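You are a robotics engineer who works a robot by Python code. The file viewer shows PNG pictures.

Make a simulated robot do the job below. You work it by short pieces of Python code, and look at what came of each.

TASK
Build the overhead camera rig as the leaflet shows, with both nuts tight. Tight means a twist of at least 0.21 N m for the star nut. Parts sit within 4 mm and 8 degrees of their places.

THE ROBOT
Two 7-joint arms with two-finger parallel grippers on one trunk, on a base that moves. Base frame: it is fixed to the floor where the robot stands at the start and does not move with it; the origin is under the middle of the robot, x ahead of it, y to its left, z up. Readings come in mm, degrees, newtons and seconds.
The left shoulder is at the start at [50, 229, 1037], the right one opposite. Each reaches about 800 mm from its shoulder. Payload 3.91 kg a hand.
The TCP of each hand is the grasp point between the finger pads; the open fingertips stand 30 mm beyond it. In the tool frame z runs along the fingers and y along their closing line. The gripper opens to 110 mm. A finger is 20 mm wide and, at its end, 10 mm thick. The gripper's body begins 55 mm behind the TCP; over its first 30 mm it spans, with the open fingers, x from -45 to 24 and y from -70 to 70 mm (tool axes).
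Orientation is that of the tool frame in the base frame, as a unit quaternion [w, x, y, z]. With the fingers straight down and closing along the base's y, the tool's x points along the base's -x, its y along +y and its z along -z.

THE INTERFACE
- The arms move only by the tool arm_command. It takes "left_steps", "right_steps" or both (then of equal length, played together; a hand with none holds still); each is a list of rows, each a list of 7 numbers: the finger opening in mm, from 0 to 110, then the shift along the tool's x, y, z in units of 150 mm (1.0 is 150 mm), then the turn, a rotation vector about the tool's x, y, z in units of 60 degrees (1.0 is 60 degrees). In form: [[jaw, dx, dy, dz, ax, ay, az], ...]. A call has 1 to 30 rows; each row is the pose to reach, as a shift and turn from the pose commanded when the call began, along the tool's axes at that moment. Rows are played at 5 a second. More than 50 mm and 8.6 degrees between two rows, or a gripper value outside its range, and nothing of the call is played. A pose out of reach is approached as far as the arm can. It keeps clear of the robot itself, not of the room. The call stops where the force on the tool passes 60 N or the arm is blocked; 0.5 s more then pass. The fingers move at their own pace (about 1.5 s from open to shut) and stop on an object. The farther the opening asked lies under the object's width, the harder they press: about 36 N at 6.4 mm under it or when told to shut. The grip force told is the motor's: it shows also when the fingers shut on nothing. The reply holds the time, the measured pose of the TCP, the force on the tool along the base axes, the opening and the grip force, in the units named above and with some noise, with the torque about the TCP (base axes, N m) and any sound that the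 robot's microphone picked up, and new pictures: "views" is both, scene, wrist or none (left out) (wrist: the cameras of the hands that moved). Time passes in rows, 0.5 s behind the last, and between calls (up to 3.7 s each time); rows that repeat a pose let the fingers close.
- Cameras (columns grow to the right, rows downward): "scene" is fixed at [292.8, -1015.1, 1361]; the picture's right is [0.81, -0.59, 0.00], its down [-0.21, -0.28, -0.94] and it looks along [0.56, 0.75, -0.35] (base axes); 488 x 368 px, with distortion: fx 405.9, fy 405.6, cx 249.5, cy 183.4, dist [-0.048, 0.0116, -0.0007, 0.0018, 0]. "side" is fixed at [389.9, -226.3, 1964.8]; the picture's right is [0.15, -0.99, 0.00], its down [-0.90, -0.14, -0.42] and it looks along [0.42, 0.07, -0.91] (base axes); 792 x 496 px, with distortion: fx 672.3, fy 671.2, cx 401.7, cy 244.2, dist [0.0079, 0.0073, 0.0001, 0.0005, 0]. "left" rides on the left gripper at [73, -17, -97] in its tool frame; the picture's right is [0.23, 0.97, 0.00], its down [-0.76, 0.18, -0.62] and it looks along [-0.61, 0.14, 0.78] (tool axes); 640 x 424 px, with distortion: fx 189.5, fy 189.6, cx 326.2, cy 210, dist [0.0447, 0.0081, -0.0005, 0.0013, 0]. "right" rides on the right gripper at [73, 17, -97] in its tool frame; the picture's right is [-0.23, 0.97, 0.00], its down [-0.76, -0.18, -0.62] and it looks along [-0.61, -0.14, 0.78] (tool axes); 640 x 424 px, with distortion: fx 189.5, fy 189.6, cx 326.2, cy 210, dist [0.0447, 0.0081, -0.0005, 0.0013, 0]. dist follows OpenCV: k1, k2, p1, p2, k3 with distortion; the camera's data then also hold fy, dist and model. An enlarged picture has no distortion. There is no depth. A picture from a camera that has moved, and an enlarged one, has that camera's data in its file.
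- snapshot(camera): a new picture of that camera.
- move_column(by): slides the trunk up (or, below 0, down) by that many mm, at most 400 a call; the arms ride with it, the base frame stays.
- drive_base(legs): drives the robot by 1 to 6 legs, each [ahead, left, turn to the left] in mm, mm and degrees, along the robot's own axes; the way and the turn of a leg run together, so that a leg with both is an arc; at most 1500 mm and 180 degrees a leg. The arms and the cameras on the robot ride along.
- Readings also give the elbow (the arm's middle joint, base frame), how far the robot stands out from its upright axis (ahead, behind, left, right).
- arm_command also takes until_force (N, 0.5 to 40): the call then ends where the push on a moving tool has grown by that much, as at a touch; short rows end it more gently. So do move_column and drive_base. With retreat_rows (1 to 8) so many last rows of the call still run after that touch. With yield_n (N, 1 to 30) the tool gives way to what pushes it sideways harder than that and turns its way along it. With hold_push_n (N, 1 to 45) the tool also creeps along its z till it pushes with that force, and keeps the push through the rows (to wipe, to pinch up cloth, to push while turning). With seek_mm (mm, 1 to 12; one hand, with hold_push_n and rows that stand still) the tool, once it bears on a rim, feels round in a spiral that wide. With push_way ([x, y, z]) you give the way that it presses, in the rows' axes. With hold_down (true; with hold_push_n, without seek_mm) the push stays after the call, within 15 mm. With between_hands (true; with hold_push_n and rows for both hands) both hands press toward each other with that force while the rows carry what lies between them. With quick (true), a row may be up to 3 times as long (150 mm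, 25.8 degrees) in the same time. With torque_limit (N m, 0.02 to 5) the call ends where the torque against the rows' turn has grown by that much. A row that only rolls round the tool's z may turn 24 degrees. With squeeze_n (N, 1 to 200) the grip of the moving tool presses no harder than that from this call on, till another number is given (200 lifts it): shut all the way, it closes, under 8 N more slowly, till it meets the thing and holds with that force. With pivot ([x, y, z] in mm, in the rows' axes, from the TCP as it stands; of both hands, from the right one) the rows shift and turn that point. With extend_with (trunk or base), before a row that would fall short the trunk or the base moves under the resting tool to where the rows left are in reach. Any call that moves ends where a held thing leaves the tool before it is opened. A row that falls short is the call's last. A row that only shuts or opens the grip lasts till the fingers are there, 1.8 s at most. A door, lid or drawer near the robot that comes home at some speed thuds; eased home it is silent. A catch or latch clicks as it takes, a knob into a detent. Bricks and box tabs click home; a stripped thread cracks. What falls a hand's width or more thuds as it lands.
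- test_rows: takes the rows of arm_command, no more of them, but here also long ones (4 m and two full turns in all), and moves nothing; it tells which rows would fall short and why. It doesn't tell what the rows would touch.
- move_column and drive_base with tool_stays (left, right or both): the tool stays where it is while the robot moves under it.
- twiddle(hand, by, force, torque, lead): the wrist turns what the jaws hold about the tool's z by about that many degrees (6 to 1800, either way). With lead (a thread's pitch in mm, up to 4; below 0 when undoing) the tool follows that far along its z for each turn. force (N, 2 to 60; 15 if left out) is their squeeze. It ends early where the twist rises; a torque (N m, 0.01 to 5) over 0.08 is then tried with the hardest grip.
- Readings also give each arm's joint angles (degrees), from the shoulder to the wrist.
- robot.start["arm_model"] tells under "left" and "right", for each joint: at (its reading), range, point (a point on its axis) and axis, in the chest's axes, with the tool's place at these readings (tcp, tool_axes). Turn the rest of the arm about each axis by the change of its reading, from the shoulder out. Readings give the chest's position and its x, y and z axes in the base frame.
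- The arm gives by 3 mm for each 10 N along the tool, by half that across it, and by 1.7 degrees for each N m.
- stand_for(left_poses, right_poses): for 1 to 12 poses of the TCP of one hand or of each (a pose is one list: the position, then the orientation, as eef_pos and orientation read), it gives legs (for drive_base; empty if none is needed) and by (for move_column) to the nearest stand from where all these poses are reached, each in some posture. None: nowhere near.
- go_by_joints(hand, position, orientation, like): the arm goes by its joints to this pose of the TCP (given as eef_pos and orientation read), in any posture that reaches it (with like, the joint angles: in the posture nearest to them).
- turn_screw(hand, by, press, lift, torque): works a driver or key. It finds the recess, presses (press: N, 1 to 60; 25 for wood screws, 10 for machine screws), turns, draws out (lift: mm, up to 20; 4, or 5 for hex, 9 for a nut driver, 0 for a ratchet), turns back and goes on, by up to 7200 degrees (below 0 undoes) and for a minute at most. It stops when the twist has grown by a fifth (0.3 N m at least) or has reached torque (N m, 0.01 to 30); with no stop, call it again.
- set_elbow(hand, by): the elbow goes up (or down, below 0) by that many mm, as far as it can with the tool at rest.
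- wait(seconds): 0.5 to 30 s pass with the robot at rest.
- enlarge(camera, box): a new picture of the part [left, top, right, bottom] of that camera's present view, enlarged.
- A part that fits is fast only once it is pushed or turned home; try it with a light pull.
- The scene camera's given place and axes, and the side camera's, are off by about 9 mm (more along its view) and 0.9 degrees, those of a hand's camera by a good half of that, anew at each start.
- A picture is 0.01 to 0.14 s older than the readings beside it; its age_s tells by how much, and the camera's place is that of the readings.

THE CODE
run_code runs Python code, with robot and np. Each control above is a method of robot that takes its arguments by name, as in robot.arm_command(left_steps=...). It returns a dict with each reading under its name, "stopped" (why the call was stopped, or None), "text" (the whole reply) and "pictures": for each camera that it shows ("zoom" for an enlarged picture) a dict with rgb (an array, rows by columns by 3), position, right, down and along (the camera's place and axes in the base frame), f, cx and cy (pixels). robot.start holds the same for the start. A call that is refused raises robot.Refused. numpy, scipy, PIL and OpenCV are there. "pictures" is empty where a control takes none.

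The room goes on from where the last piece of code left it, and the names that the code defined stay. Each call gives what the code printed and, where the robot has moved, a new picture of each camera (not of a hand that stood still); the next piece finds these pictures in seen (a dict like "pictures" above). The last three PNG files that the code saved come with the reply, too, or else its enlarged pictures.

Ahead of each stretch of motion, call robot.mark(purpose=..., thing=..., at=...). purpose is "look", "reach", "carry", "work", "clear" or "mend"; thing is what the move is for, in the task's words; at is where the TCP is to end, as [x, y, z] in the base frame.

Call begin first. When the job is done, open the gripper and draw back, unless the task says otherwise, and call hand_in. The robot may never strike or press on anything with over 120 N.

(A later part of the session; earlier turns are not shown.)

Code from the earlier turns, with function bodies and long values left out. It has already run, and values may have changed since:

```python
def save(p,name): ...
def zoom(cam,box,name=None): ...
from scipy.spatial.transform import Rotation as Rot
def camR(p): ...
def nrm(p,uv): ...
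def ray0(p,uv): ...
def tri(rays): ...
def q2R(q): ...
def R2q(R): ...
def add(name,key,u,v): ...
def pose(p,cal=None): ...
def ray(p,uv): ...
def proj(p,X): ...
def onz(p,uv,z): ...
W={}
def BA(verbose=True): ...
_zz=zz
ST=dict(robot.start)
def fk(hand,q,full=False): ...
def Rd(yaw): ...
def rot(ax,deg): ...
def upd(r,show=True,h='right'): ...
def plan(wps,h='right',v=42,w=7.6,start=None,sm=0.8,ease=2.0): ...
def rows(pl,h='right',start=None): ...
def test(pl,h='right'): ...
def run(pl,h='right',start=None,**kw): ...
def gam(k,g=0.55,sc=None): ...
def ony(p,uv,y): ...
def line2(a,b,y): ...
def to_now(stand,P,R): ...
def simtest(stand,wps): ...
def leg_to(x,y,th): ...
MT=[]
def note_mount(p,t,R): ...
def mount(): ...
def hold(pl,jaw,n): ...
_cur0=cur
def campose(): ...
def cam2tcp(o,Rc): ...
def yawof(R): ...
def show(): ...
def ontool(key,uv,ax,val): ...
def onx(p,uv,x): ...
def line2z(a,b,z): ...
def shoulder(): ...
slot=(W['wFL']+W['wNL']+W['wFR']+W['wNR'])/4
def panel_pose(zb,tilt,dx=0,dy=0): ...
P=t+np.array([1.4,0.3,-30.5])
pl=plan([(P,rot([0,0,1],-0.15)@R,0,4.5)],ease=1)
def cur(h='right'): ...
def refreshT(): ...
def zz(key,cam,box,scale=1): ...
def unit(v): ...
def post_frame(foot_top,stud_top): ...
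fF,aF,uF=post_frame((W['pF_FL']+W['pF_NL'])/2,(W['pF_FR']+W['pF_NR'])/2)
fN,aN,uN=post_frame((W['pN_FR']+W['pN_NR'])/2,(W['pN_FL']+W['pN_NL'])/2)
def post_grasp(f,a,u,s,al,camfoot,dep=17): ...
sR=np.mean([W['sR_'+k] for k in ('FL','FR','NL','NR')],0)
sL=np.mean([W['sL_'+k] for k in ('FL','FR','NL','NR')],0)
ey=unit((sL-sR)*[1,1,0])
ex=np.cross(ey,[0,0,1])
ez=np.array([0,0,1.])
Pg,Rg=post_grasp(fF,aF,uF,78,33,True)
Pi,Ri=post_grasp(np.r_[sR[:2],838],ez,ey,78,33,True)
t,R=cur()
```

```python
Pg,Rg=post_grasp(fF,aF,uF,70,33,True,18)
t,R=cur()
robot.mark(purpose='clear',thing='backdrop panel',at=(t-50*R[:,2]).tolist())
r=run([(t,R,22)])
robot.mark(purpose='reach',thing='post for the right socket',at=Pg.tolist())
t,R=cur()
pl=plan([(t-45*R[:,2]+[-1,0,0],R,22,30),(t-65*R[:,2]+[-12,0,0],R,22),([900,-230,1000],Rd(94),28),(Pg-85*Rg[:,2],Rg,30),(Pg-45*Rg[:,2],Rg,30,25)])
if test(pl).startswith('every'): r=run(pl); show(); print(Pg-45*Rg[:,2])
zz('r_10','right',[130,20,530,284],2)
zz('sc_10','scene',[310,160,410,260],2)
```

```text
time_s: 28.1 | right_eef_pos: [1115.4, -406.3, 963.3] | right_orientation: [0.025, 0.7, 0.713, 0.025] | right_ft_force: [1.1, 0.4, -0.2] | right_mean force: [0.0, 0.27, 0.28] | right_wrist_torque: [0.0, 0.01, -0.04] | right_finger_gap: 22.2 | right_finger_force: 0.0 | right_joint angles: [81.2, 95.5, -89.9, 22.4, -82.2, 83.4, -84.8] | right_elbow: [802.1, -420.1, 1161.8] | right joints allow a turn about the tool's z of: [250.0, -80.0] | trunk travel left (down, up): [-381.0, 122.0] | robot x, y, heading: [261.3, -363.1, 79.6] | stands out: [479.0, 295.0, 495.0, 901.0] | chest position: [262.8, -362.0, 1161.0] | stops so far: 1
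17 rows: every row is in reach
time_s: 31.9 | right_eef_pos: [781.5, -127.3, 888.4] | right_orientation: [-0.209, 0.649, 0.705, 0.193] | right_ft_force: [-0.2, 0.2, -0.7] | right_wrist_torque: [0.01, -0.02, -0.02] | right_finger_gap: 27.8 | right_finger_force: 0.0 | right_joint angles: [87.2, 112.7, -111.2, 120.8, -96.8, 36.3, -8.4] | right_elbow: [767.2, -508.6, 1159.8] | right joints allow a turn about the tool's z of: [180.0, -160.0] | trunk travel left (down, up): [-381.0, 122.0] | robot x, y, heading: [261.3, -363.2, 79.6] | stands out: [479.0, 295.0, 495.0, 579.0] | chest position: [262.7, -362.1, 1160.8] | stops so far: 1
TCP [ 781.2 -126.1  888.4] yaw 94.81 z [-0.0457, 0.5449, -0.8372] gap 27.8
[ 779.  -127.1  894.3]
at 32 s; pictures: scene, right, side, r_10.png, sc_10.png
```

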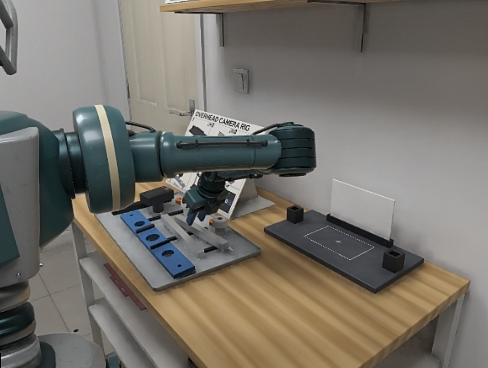

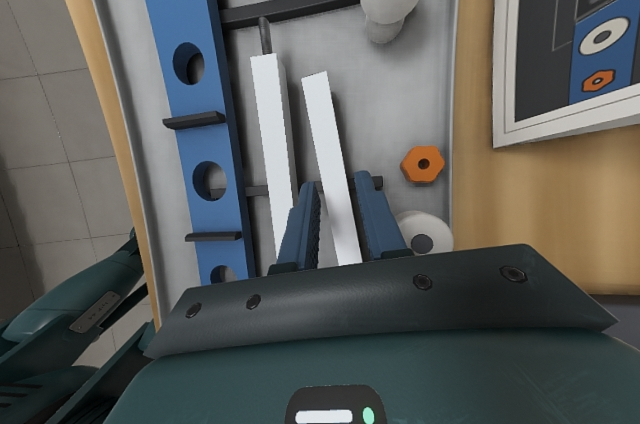

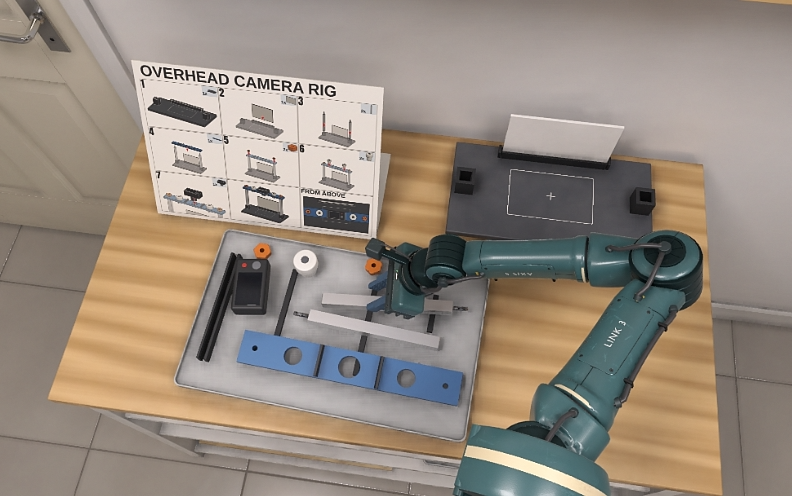

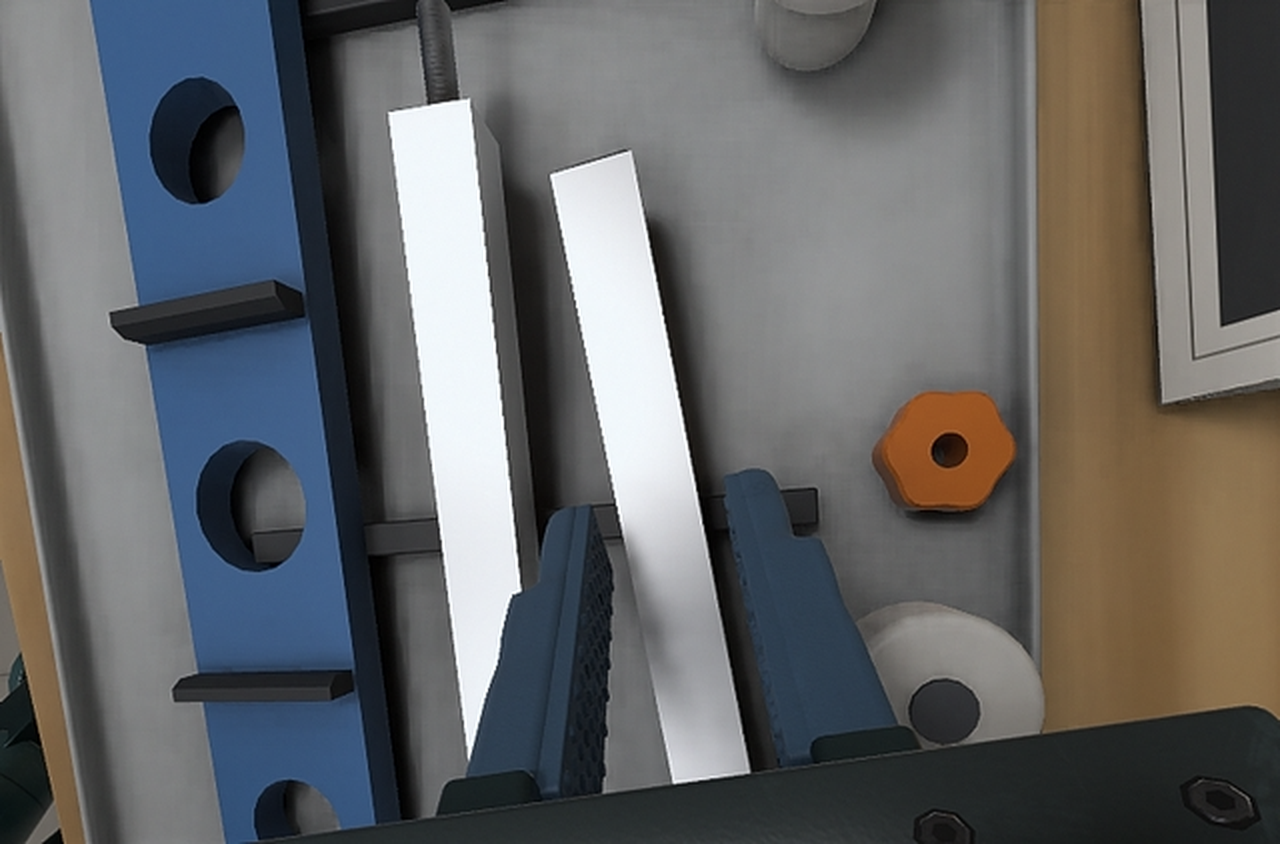

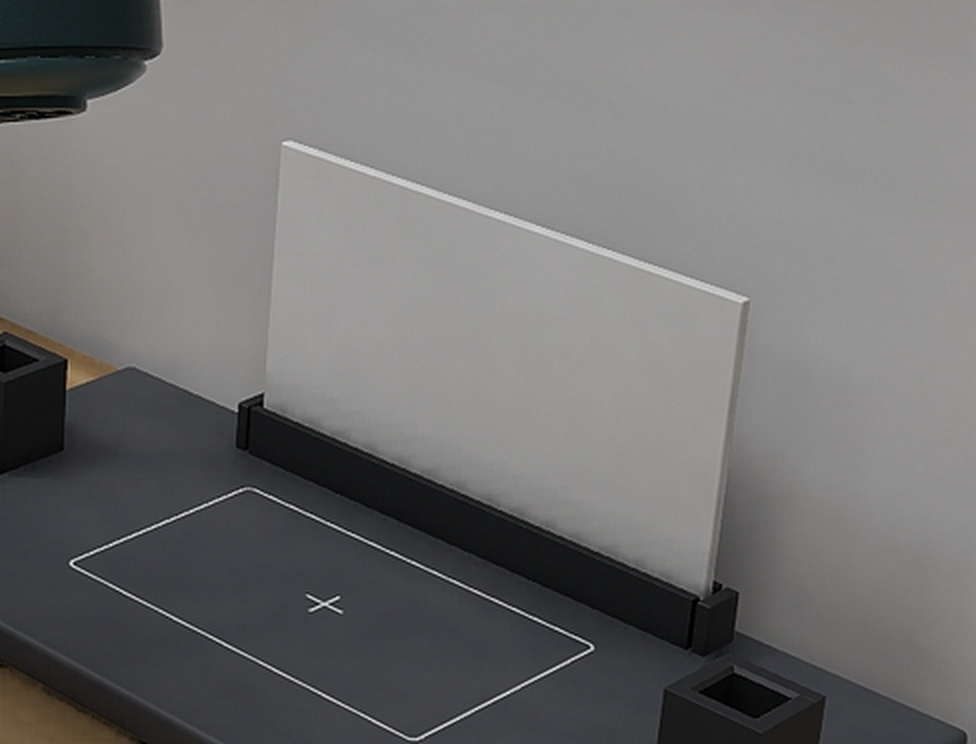

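```python
for n,u,v in [('pF_NL',550,175),('pF_FL',632,150),('pN_NL',388,112),('pN_FL',470,98),('nutR',949,450),('lampR',944,711)]:
    print(n,proj('r_10',W[n])[0]-[u,v],onz('r_10',(u,v),W[n][2])-W[n]); add(n,'r_10',u,v)
BA()
print([onz('r_10',uv,W['pF_NL'][2]) for uv in [(550,175),(632,150),(673,783),(750,773)]],[onz('r_10',uv,831.3) for uv in [(780,491),(595,505),(596,538)]])
fF,aF,uF=post_frame((W['pF_FL']+W['pF_NL'])/2,(W['pF_FR']+W['pF_NR'])/2); print(fF,aF.round(3).tolist())
zz('sd_10','side',[490,105,635,180],2)
```

```text
pF_NL [-0.7  1.5] [0.2 0.3 0. ]
pF_FL [-5.7  2.4] [1.4 0.3 0. ]
pN_NL [0.8 4.3] [-0.  1.  0.]
pN_FL [-4.2  1.5] [1.  0.1 0. ]
nutR [-2.5  4. ] [0.6 0.9 0. ]
lampR [-3.   5.7] [0.7 1.2 0. ]
side [-0.31, 3.41, 5.12, -0.07, -0.12, 0.15]
scene [-1.18, 1.19, -10.84, -0.22, 0.6, 0.67]
left [-4.44, 3.11, -0.9, 0.38, -0.42, 0.04]
right [-6.13, -4.43, 2.88, -0.09, -0.68, 0.08]
screws [ 22.4  25.4  46.4 -64. ] cost 82.90345101138278 495 sd cross [0.4 0.4 0.7]
res bhR r_beam [ 1.3 -1. ]
res bFR r_beam [ 1.1 -1. ]
res bNL l_beam [-2.2  0.2]
[array([760.5, -24. , 851.4]), array([780.6, -22.2, 851.4]), array([ 774.1, -175.8,  851.4]), array([ 793.9, -174.2,  851.4])] [array([ 809.4, -103.7,  831.3]), array([ 758.3, -101.5,  831.3]), array([ 757.5, -110.7,  831.3])]
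[770.2 -23.1 841.4] [0.087, -0.996, 0.0]
at 32 s; pictures: sd_10.png
```

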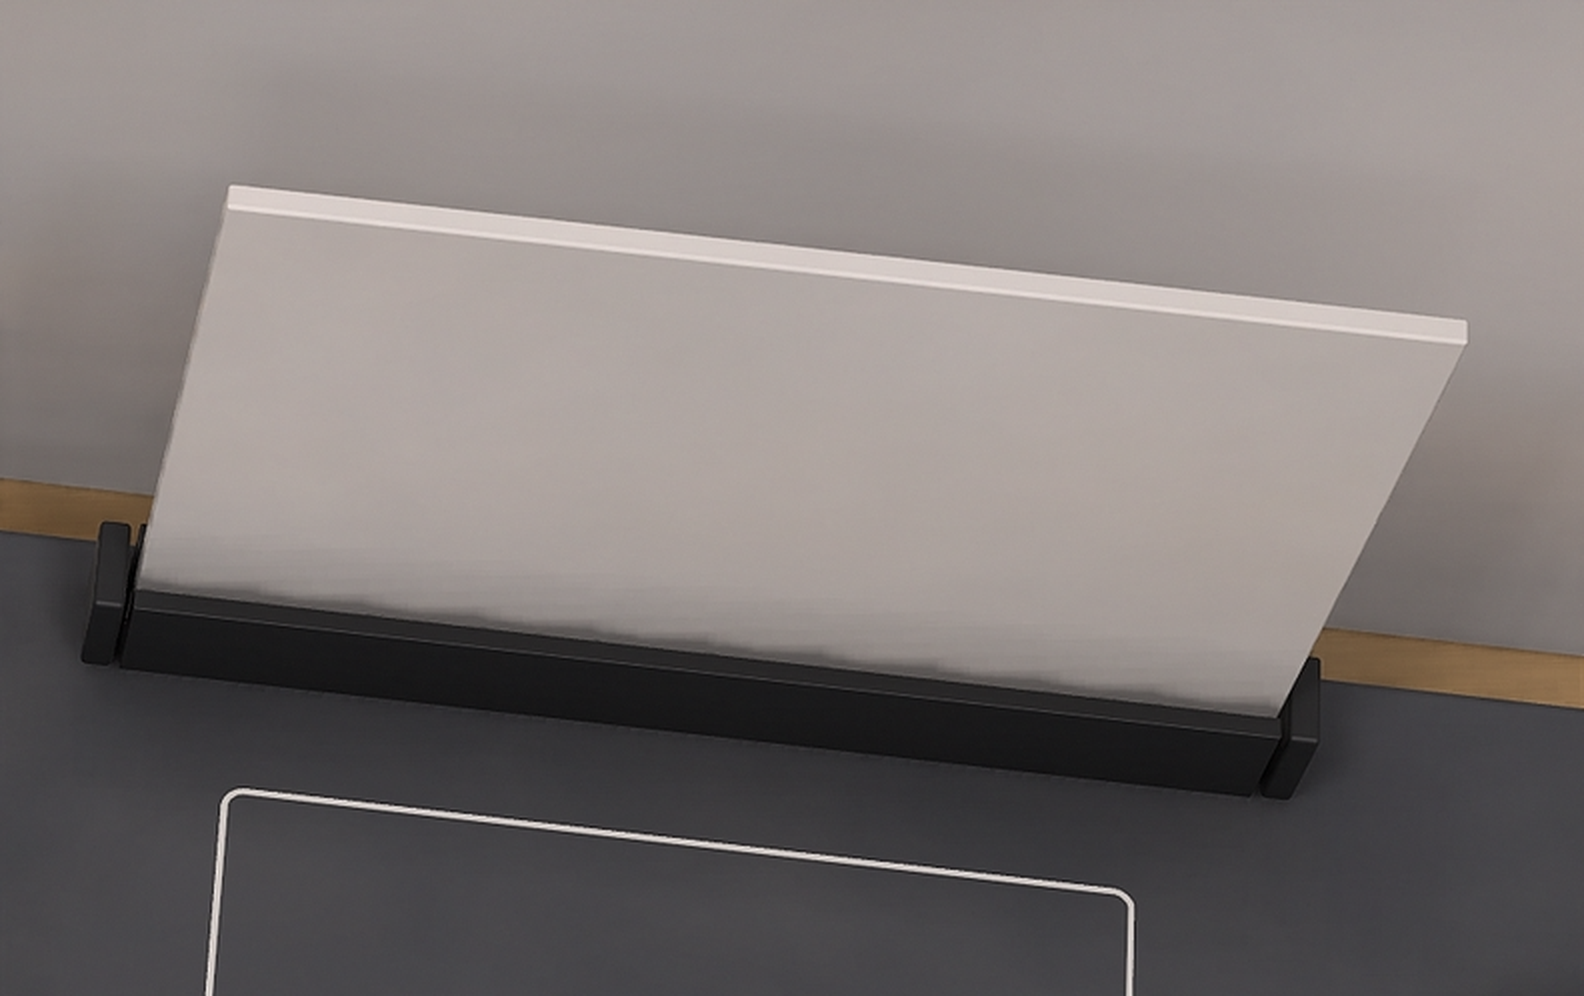

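```python
a,e1=tri([ray('sd_10',(228,197)),ray('sc_10',(286,141))]); b,e2=tri([ray('sd_10',(1467,332)),ray('sc_10',(746,301))])
print(a,b,e1,e2,(a+b)/2-slot)
fF=np.array([770.5,-23.1,841.4])
Pg,Rg=post_grasp(fF,aF,uF,70,33,True,18)
pl=plan([(Pg-28*Rg[:,2],Rg,30,15),(Pg,Rg,30,15)])
r=run(pl,until_force=6); show(); print(Pg)
```

```text
[1121.6 -306.4  966.8] [1125.1 -505.8  966.8] [np.float64(0.32844245951963635), np.float64(0.3284424595198601)] [np.float64(0.028103444495240982), np.float64(0.028103444495834823)] [  0.3  -0.2 109.9]
time_s: 34.0 | right_eef_pos: [776.9, -103.6, 858.1] | right_orientation: [-0.21, 0.648, 0.707, 0.191] | right_ft_force: [-0.1, 0.4, -0.1] | right_wrist_torque: [-0.02, 0.0, -0.01] | right_finger_gap: 27.8 | right_finger_force: 0.1 | right_joint angles: [85.8, 105.1, -115.9, 116.9, -102.9, 30.0, -1.0] | right_elbow: [787.1, -471.9, 1159.3] | right joints allow a turn about the tool's z of: [180.0, -170.0] | trunk travel left (down, up): [-381.0, 122.0] | robot x, y, heading: [261.3, -363.1, 79.6] | stands out: [479.0, 295.0, 495.0, 590.0] | chest position: [262.8, -362.0, 1160.8] | stops so far: 1
TCP [ 776.4 -103.1  858.1] yaw 94.91 z [-0.0485, 0.5426, -0.8386] gap 27.8
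[ 777.5 -102.6  856.5]
at 34 s; pictures: scene, right, side
```

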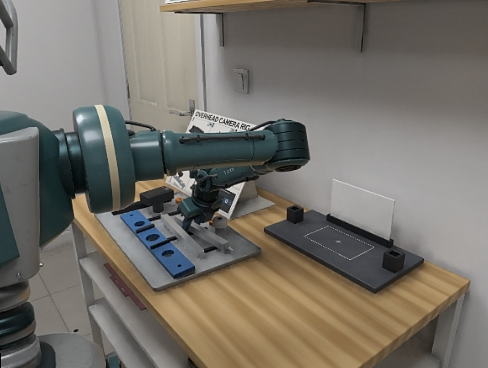

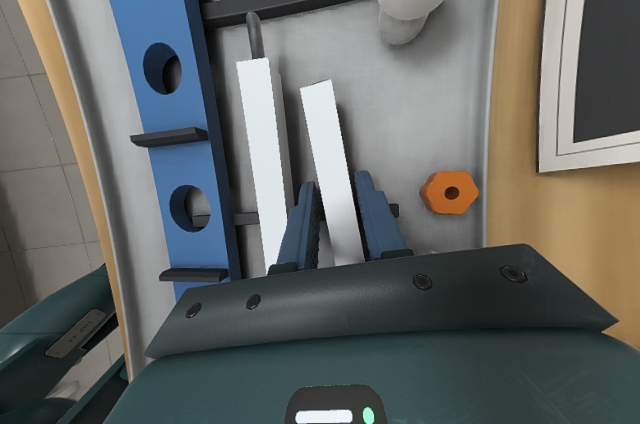

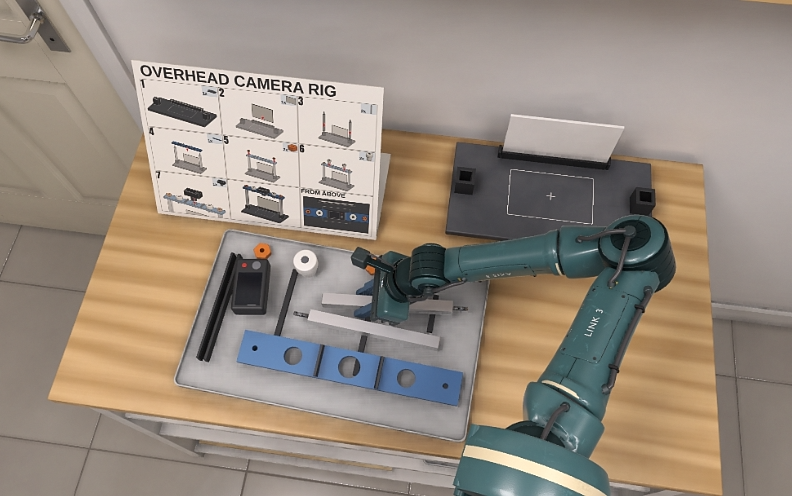

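```python
t,R=cur()
r=run([(t+[0.7,0.3,-1],R,0)]*3); show(); TgF=cur()
zz('r_11','right',[200,40,480,225],2)
```

```text
time_s: 34.6 | right_eef_pos: [776.5, -103.1, 855.6] | right_orientation: [-0.21, 0.649, 0.706, 0.191] | right_ft_force: [0.6, -0.8, -0.2] | right_mean force: [-0.33, -0.13, 0.79] | right_wrist_torque: [0.0, -0.01, 0.02] | right_finger_gap: 19.4 | right_finger_force: 35.9 | right_joint angles: [85.7, 104.9, -116.0, 116.7, -102.8, 29.8, -1.0] | right_elbow: [786.5, -467.1, 1157.6] | right joints allow a turn about the tool's z of: [180.0, -170.0] | trunk travel left (down, up): [-381.0, 122.0] | robot x, y, heading: [261.3, -363.1, 79.6] | stands out: [479.0, 295.0, 495.0, 591.0] | chest position: [262.8, -362.1, 1160.8] | stops so far: 1
TCP [ 776.2 -102.7  856.1] yaw 94.73 z [-0.0481, 0.5427, -0.8386] gap 19.4
at 35 s; pictures: scene, right, side, r_11.png
```

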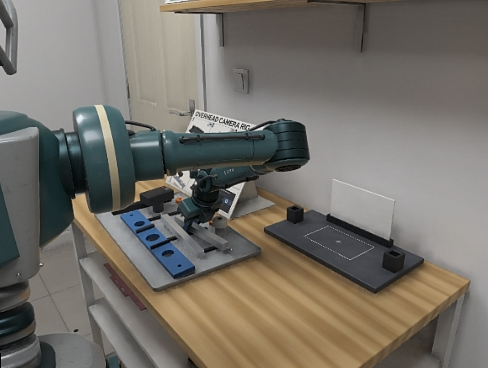

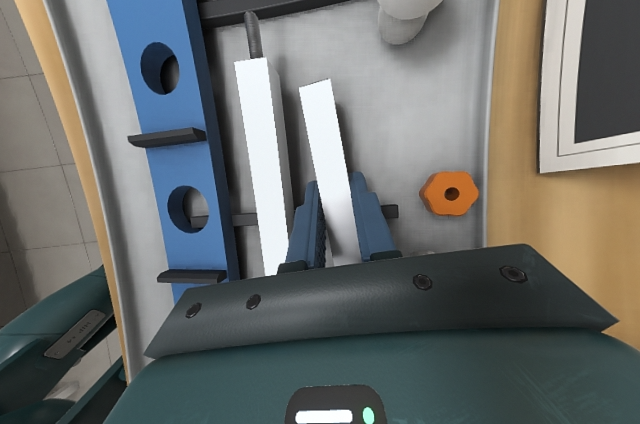

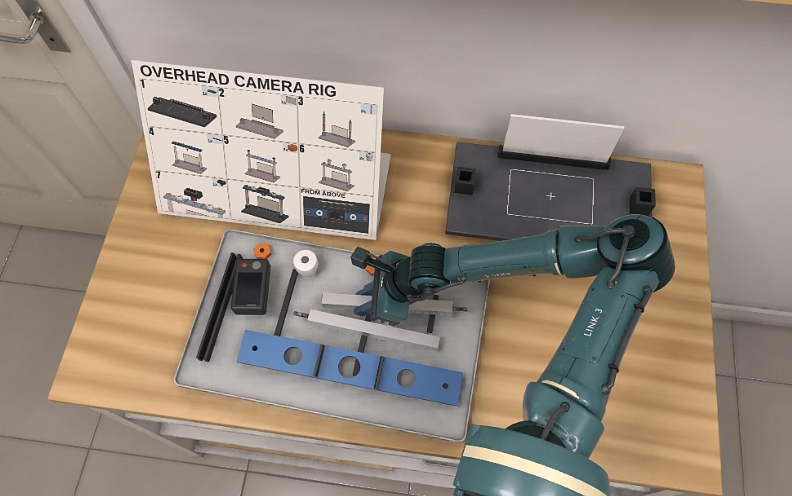

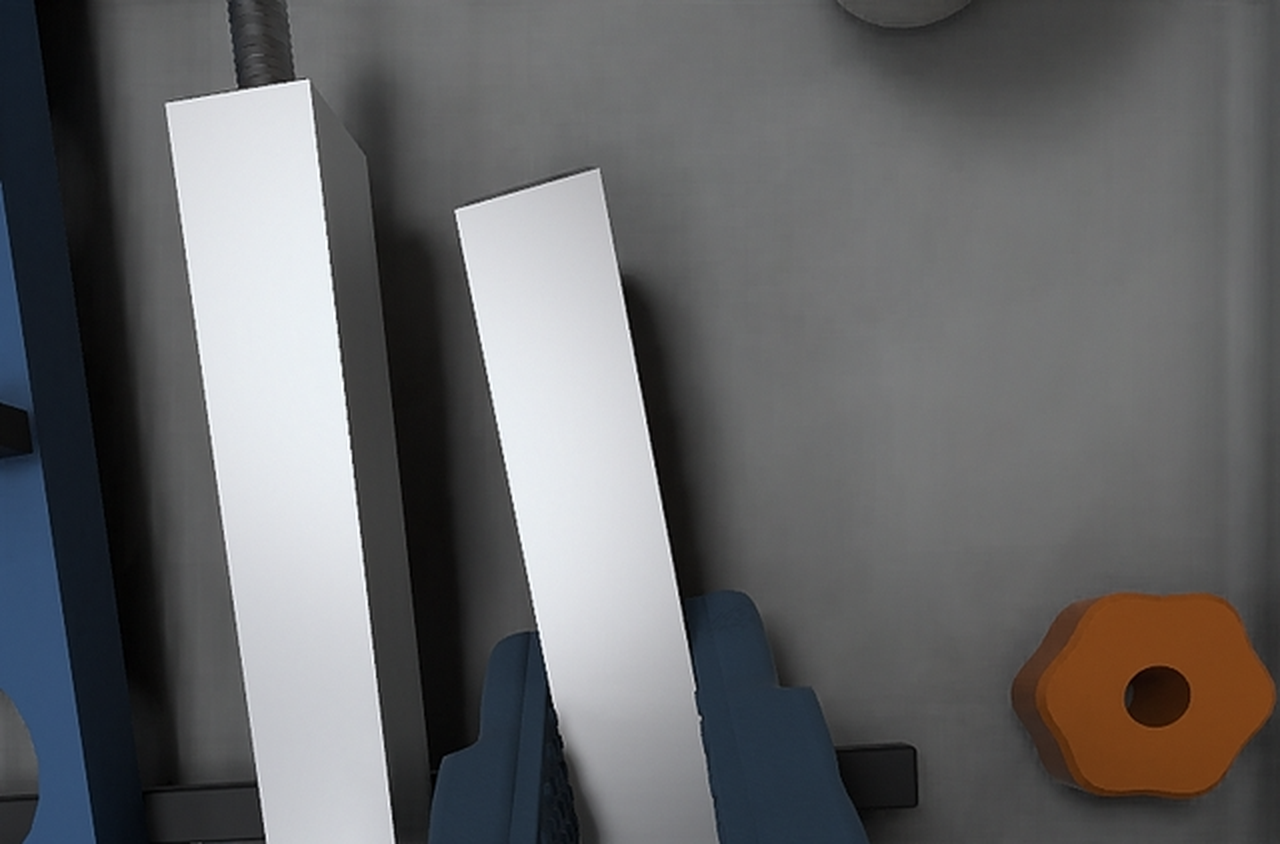

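```python
t,R=TgF
pf_t=R.T@(fF-t); pf_t[1]=0.2; pa_t=R.T@aF; pa_t[1]=0; pa_t=unit(pa_t); print(pf_t,pa_t.round(3).tolist())
def post_pose(foot,pf_t,pa_t):
    B=np.c_[pa_t,[0,1,0],np.cross(pa_t,[0,1,0])]; A=np.c_[ez,ex,np.cross(ez,ex)]; R=A@B.T
    return np.array(foot)-R@pf_t,R
Pi,Ri=post_pose(np.r_[sR[:2],838],pf_t,pa_t)
robot.mark(purpose='carry',thing='post into the right socket',at=Pi.tolist())
def mix(Ra,Rb,s): return Ra@Rot.from_rotvec(s*Rot.from_matrix(Ra.T@Rb).as_rotvec()).as_matrix()
pl=plan([(t+[0,0,25],R,0,20),(t+[5,-5,85],R,0),([920,-340,1000],mix(R,Ri,.4),0),(Pi+[-12,8,90],Ri,0),(Pi+[0,0,56],Ri,0,18)])
if test(pl).startswith('every'): r=run(pl); show(); print(Pi+[0,0,56])
zz('r_12','right',[200,0,480,185],2); gam('r_12',.7)
zz('sc_12','scene',[350,120,450,280],2)
zz('sd_12','side',[610,130,730,225],2); gam('sd_12',.7)
```

```text
[58.9  0.2 55.8] [-0.838, 0.0, -0.545]
21 rows: every row is in reach
time_s: 39.2 | right_eef_pos: [1047.6, -555.9, 974.7] | right_orientation: [0.343, 0.614, 0.627, -0.334] | right_ft_force: [0.6, 0.1, -1.4] | right_wrist_torque: [0.0, 0.02, 0.01] | right_finger_gap: 19.4 | right_finger_force: 35.4 | right_joint angles: [58.8, 108.6, -99.0, 58.1, -111.1, 90.7, -57.9] | right_elbow: [781.9, -477.2, 1199.3] | right joints allow a turn about the tool's z of: [250.0, -110.0] | trunk travel left (down, up): [-381.0, 122.0] | robot x, y, heading: [261.3, -363.1, 79.6] | stands out: [479.0, 295.0, 495.0, 853.0] | chest position: [263.0, -362.1, 1161.2] | stops so far: 1
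TCP [1047.4 -556.6  975.1] yaw 91.06 z [0.0199, -0.8403, -0.5417] gap 19.4
[1044.6 -557.3  973.8]
at 39 s; pictures: scene, right, side, r_12.png, sc_12.png, sd_12.png
```

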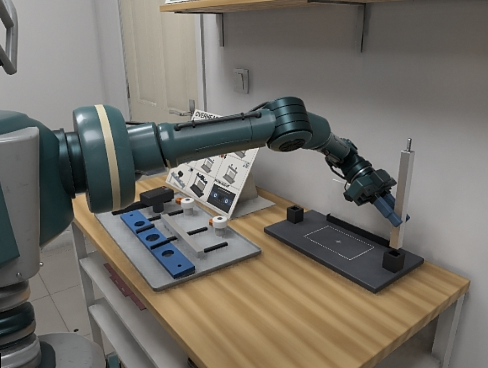

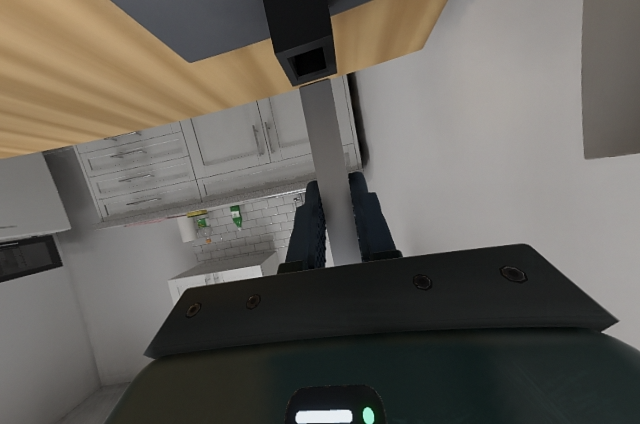

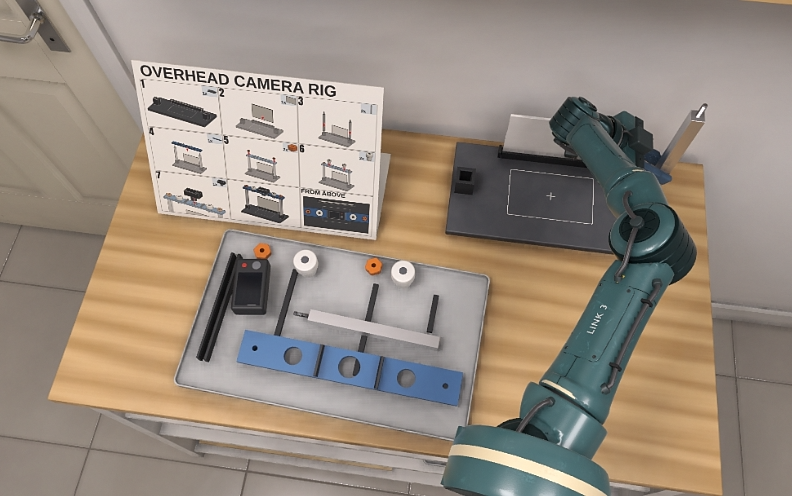

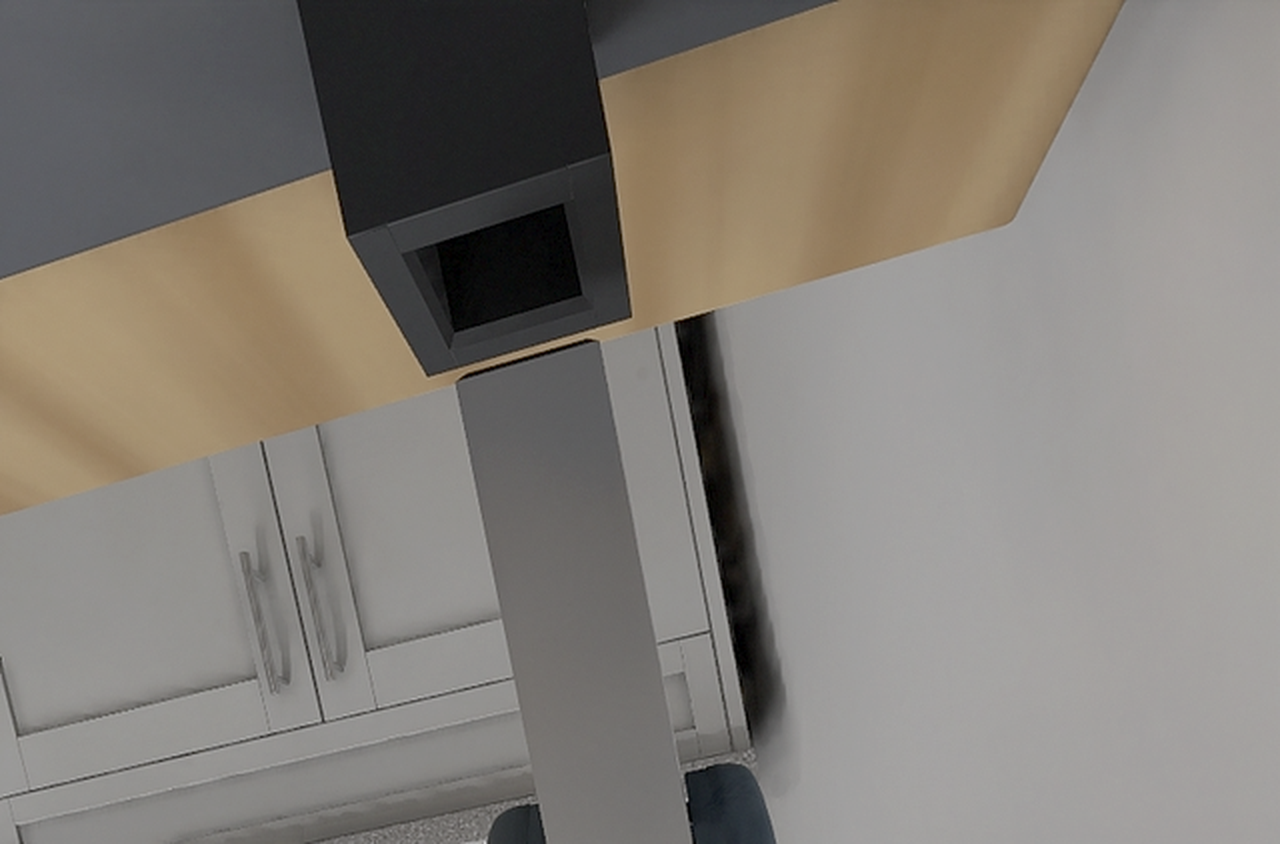

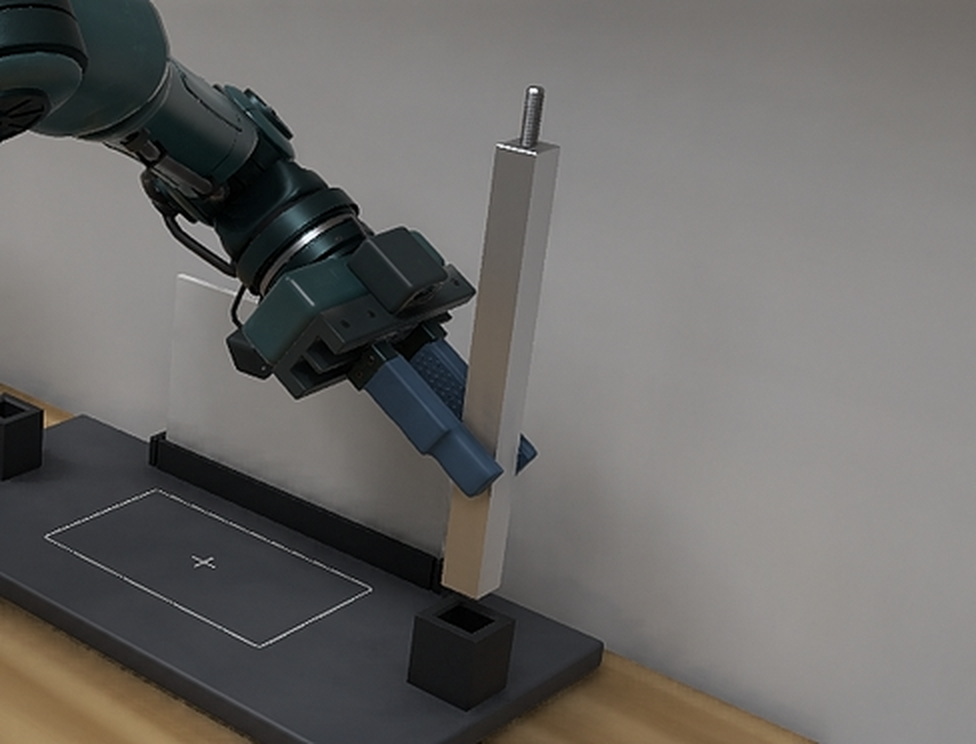

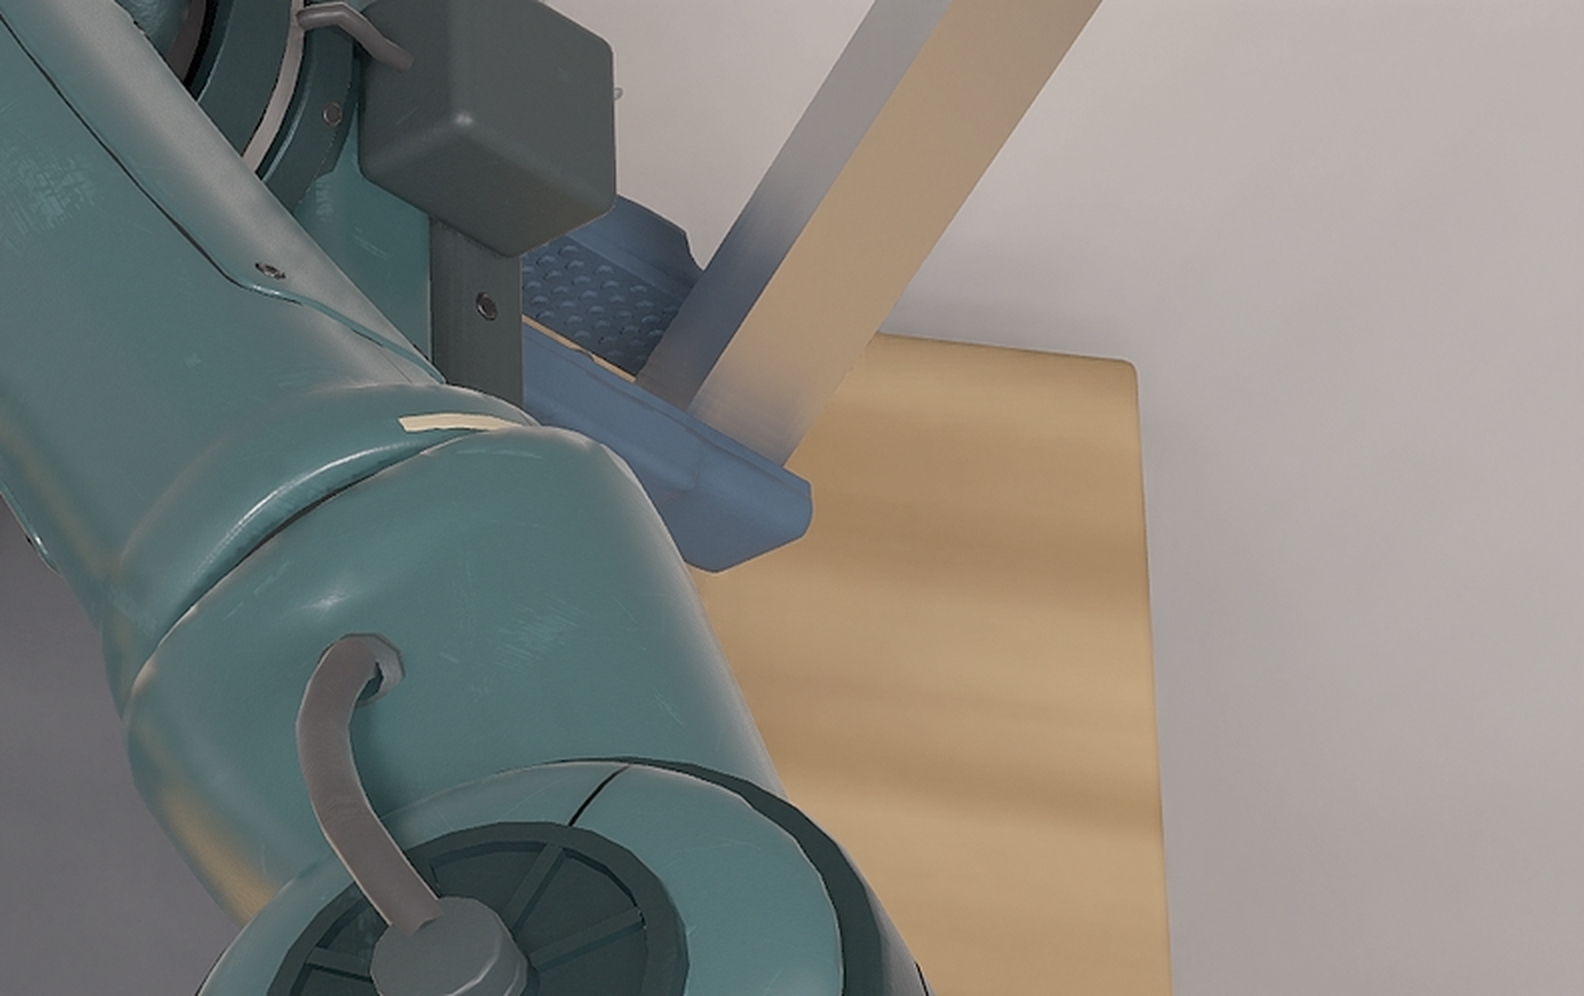

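```python
for n,u,v in [('sR_NL',346,237),('sR_FL',610,152),('sR_NR',427,377),('sR_FR',632,316),('tabFR',1012,222)]:
    print(n,proj('r_12',W[n])[0]-[u,v]); add(n,'r_12',u,v)
BA()
sR=np.mean([W['sR_'+k] for k in ('FL','FR','NL','NR')],0); print(sR)
print([onz('r_12',uv,sR[2]) for uv in [(346,237),(610,152),(427,377),(632,316),(403,253),(565,204),(450,348),(594,306)]],[onz('r_12',uv,sR[2]-2) for uv in [(454,332),(582,294)]])
zz('sc_12b','scene',[370,225,425,275],2); gam('sc_12b',.7)
zz('sc_12c','scene',[385,130,435,168],2)
zz('sd_12c','side',[675,95,725,130],1)
```

```text
sR_NL [-8.8 -4.5]
sR_FL [-11.5  -3.8]
sR_NR [-5.8 -3.6]
sR_FR [-8.6 -1.1]
tabFR [-1.  -4.9]
side [-1.12, 2.32, 4.55, -0.11, -0.09, 0.1]
scene [-0.16, 1.32, -11.24, -0.19, 0.55, 0.64]
left [-4.43, 3.1, -1.18, 0.36, -0.42, 0.03]
right [-6.29, -4.5, 2.42, -0.13, -0.66, 0.07]
screws [ 22.6  25.4  46.4 -64.3] cost 86.79248991813202 505 sd cross [0.4 0.4 0.4]
res rFR r_7 [1.3 1.1]
res bhR r_beam [ 1.2 -1.1]
res bFR r_beam [ 1.  -1.1]
res bNL l_beam [-2.2  0.2]
[1045.7 -572.   877.9]
[array([1028.6, -555.3,  877.9]), array([1063.1, -554.6,  877.9]), array([1029.1, -589.9,  877.9]), array([1063.8, -589. ,  877.9]), array([1034.4, -560.9,  877.9]), array([1056.6, -560.9,  877.9]), array([1034.7, -583.9,  877.9]), array([1058.1, -583.7,  877.9])] [array([1035.9, -583.7,  875.9]), array([1056.7, -583.4,  875.9])]
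at 39 s; pictures: sc_12b.png, sc_12c.png, sd_12c.png
```

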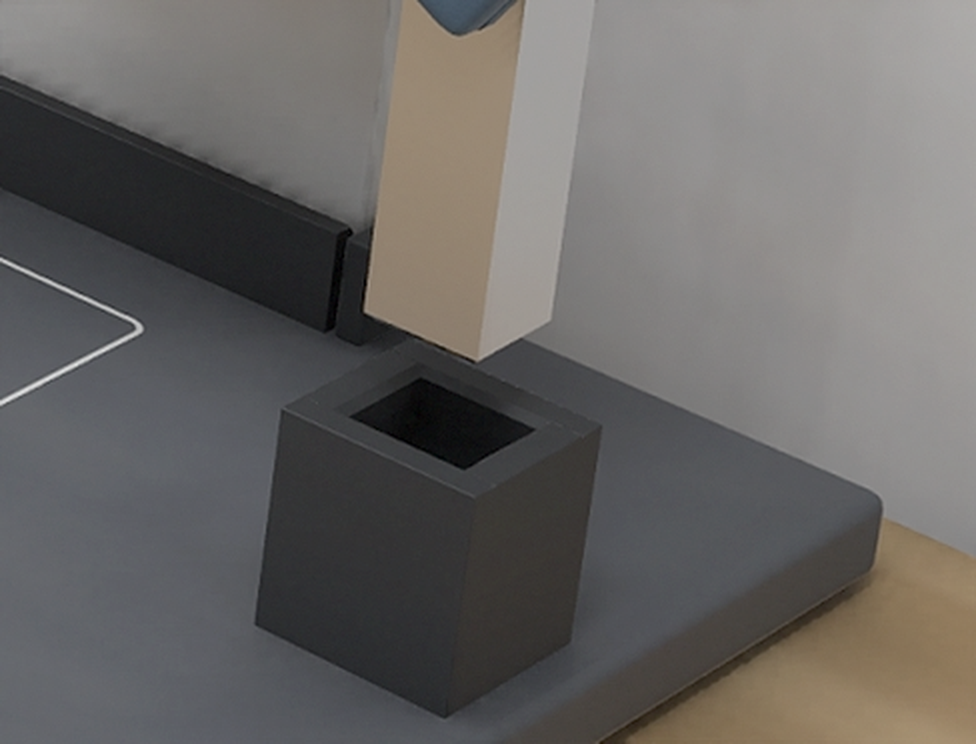

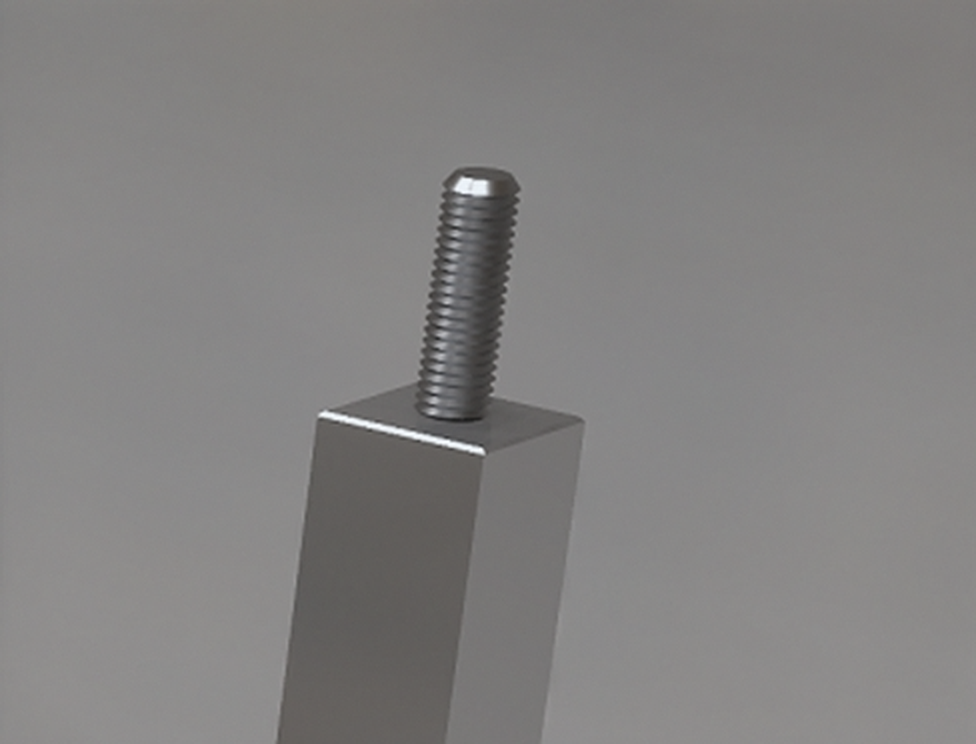

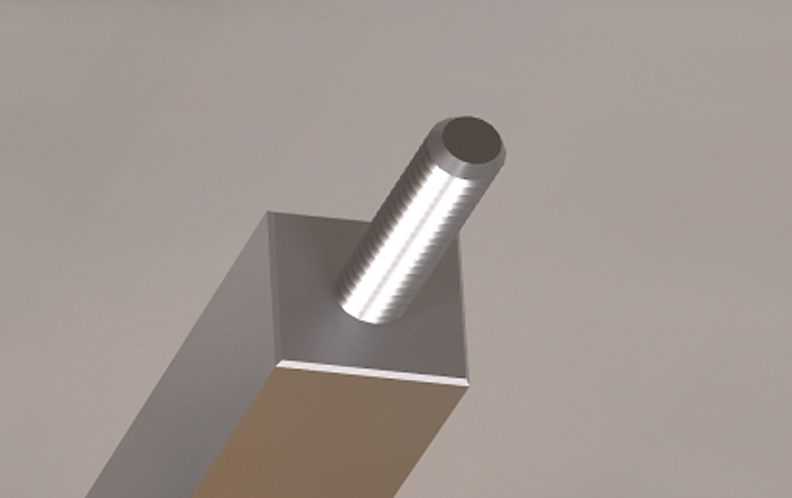

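```python
A,e=tri([ray('r_12',(457,381)),ray('sc_12b',(362,313))]); print(A,e)
cs=[onz('sc_12b',(478,362),A[2]),onz('sc_12b',(552,320),A[2]),onz('r_12',(599,341),A[2])]; print(cs)
foot=(A+sum(cs))/4
print('socket in scene',np.mean([onz('sc_12b',uv,sR[2]) for uv in [(281,410),(602,424)]],0))
tip,e=tri([ray('sc_12c',(483,172)),ray('sd_12c',(472,140))]); print('tip',tip,e)
n1,_=tri([ray('sc_12c',(317,416)),ray('sd_12c',(275,365))]); n2,_=tri([ray('sc_12c',(485,456)),ray('sd_12c',(469,386))]); print(n1,n2)
t,R=cur(); print('foot',foot,'pred',t+R@pf_t,'axis pred',(R@pa_t*253).round(1),'seen',tip-foot)
```

```text
[1037.7 -561.4  894.7] [np.float64(0.5499350276057978), np.float64(0.549935027605906)]
[array([1037.9, -581.5,  894.7]), array([1058.2, -580.9,  894.7]), array([1057.6, -562.2,  894.7])]
socket in scene [1045.3 -572.2  877.9]
tip [1047.4 -569.8 1150.2] [np.float64(0.08734218308771739), np.float64(0.0873421830879333)]
[1037.4 -560.2 1122.4] [1037.9 -580.3 1122.3]
foot [1047.8 -571.5  894.7] pred [1048.1 -571.6  895.4] axis pred [ -0.6   1.  253. ] seen [ -0.5   1.6 255.5]
at 39 s; pictures: none, as the robot has not moved
```

```python
def align(a,b):
    a=unit(a);b=unit(b); v=np.cross(a,b); return Rot.from_rotvec(v).as_matrix()
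t,R=cur(); Q=align(tip-foot,ez); R2=Q@R; off=Q@(t-foot); tgt=np.array([1045.7,-572.1])
pl=plan([(np.r_[tgt,884]+off,R2,0,5),(np.r_[tgt,836]+off,R2,0,5)],ease=1,sm=.4)
r=run(pl,until_force=8); show(); t,R=cur(); print('foot',t-off)
```

```text
time_s: 42.1 | right_eef_pos: [1046.1, -556.6, 921.0] | right_orientation: [0.343, 0.616, 0.628, -0.331] | right_ft_force: [2.4, 0.9, 4.0] | right_wrist_torque: [0.0, 0.0, 0.0] | right_finger_gap: 19.4 | right_finger_force: 36.2 | right_joint angles: [58.7, 102.6, -110.9, 53.9, -103.2, 82.3, -53.4] | right_elbow: [791.6, -455.7, 1182.3] | right joints allow a turn about the tool's z of: [230.0, -110.0] | trunk travel left (down, up): [-381.0, 122.0] | robot x, y, heading: [261.3, -363.1, 79.7] | stands out: [479.0, 295.0, 495.0, 851.0] | chest position: [262.4, -361.8, 1161.3] | stops so far: 1
TCP [1045.5 -557.9  920.1] yaw 90.69 z [0.0223, -0.8375, -0.546] gap 19.4
foot [1045.8 -572.2  839.5]
at 42 s; pictures: scene, right, side
```

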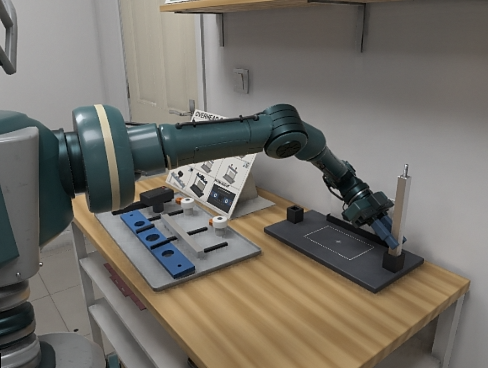

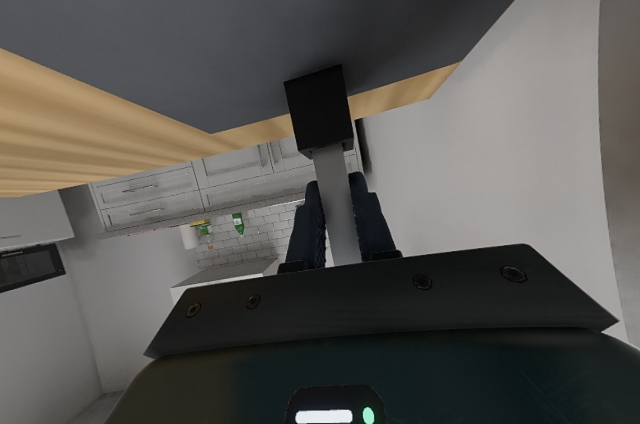

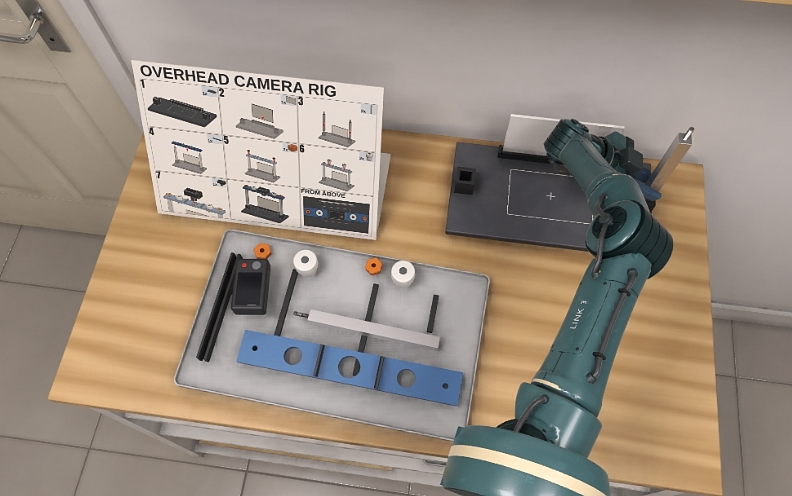

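```python
t,R=cur()
robot.mark(purpose='work',thing='post in the right socket',at=(t+[0,0,-2]).tolist())
r=run([(t+[0.2,0,-1.7],R,0),(t+[0.4,0,-3.4],R,0),(t+[0.5,0,-5],R,0)]); show(); t,R=cur(); print('foot',t-off)
zz('sc_13','scene',[382,152,432,190],1)
zz('sd_13','side',[662,118,712,153],1)
```

```text
time_s: 42.9 | right_eef_pos: [1046.2, -556.5, 920.9] | right_orientation: [0.343, 0.616, 0.627, -0.332] | right_ft_force: [2.6, 3.2, 17.5] | right_wrist_torque: [0.06, 0.04, 0.0] | right_finger_gap: 19.4 | right_finger_force: 36.2 | right_joint angles: [58.6, 102.0, -111.5, 53.1, -102.6, 82.1, -53.6] | right_elbow: [791.4, -452.8, 1179.2] | right joints allow a turn about the tool's z of: [220.0, -110.0] | trunk travel left (down, up): [-381.0, 122.0] | robot x, y, heading: [261.3, -363.1, 79.7] | stands out: [479.0, 295.0, 497.0, 851.0] | chest position: [262.0, -360.9, 1161.0] | stops so far: 1
TCP [1045.5 -557.2  920.7] yaw 90.63 z [0.0209, -0.8392, -0.5435] gap 19.4
foot [1045.9 -571.5  840.2]
at 43 s; pictures: scene, side, sc_13.png, sd_13.png
```

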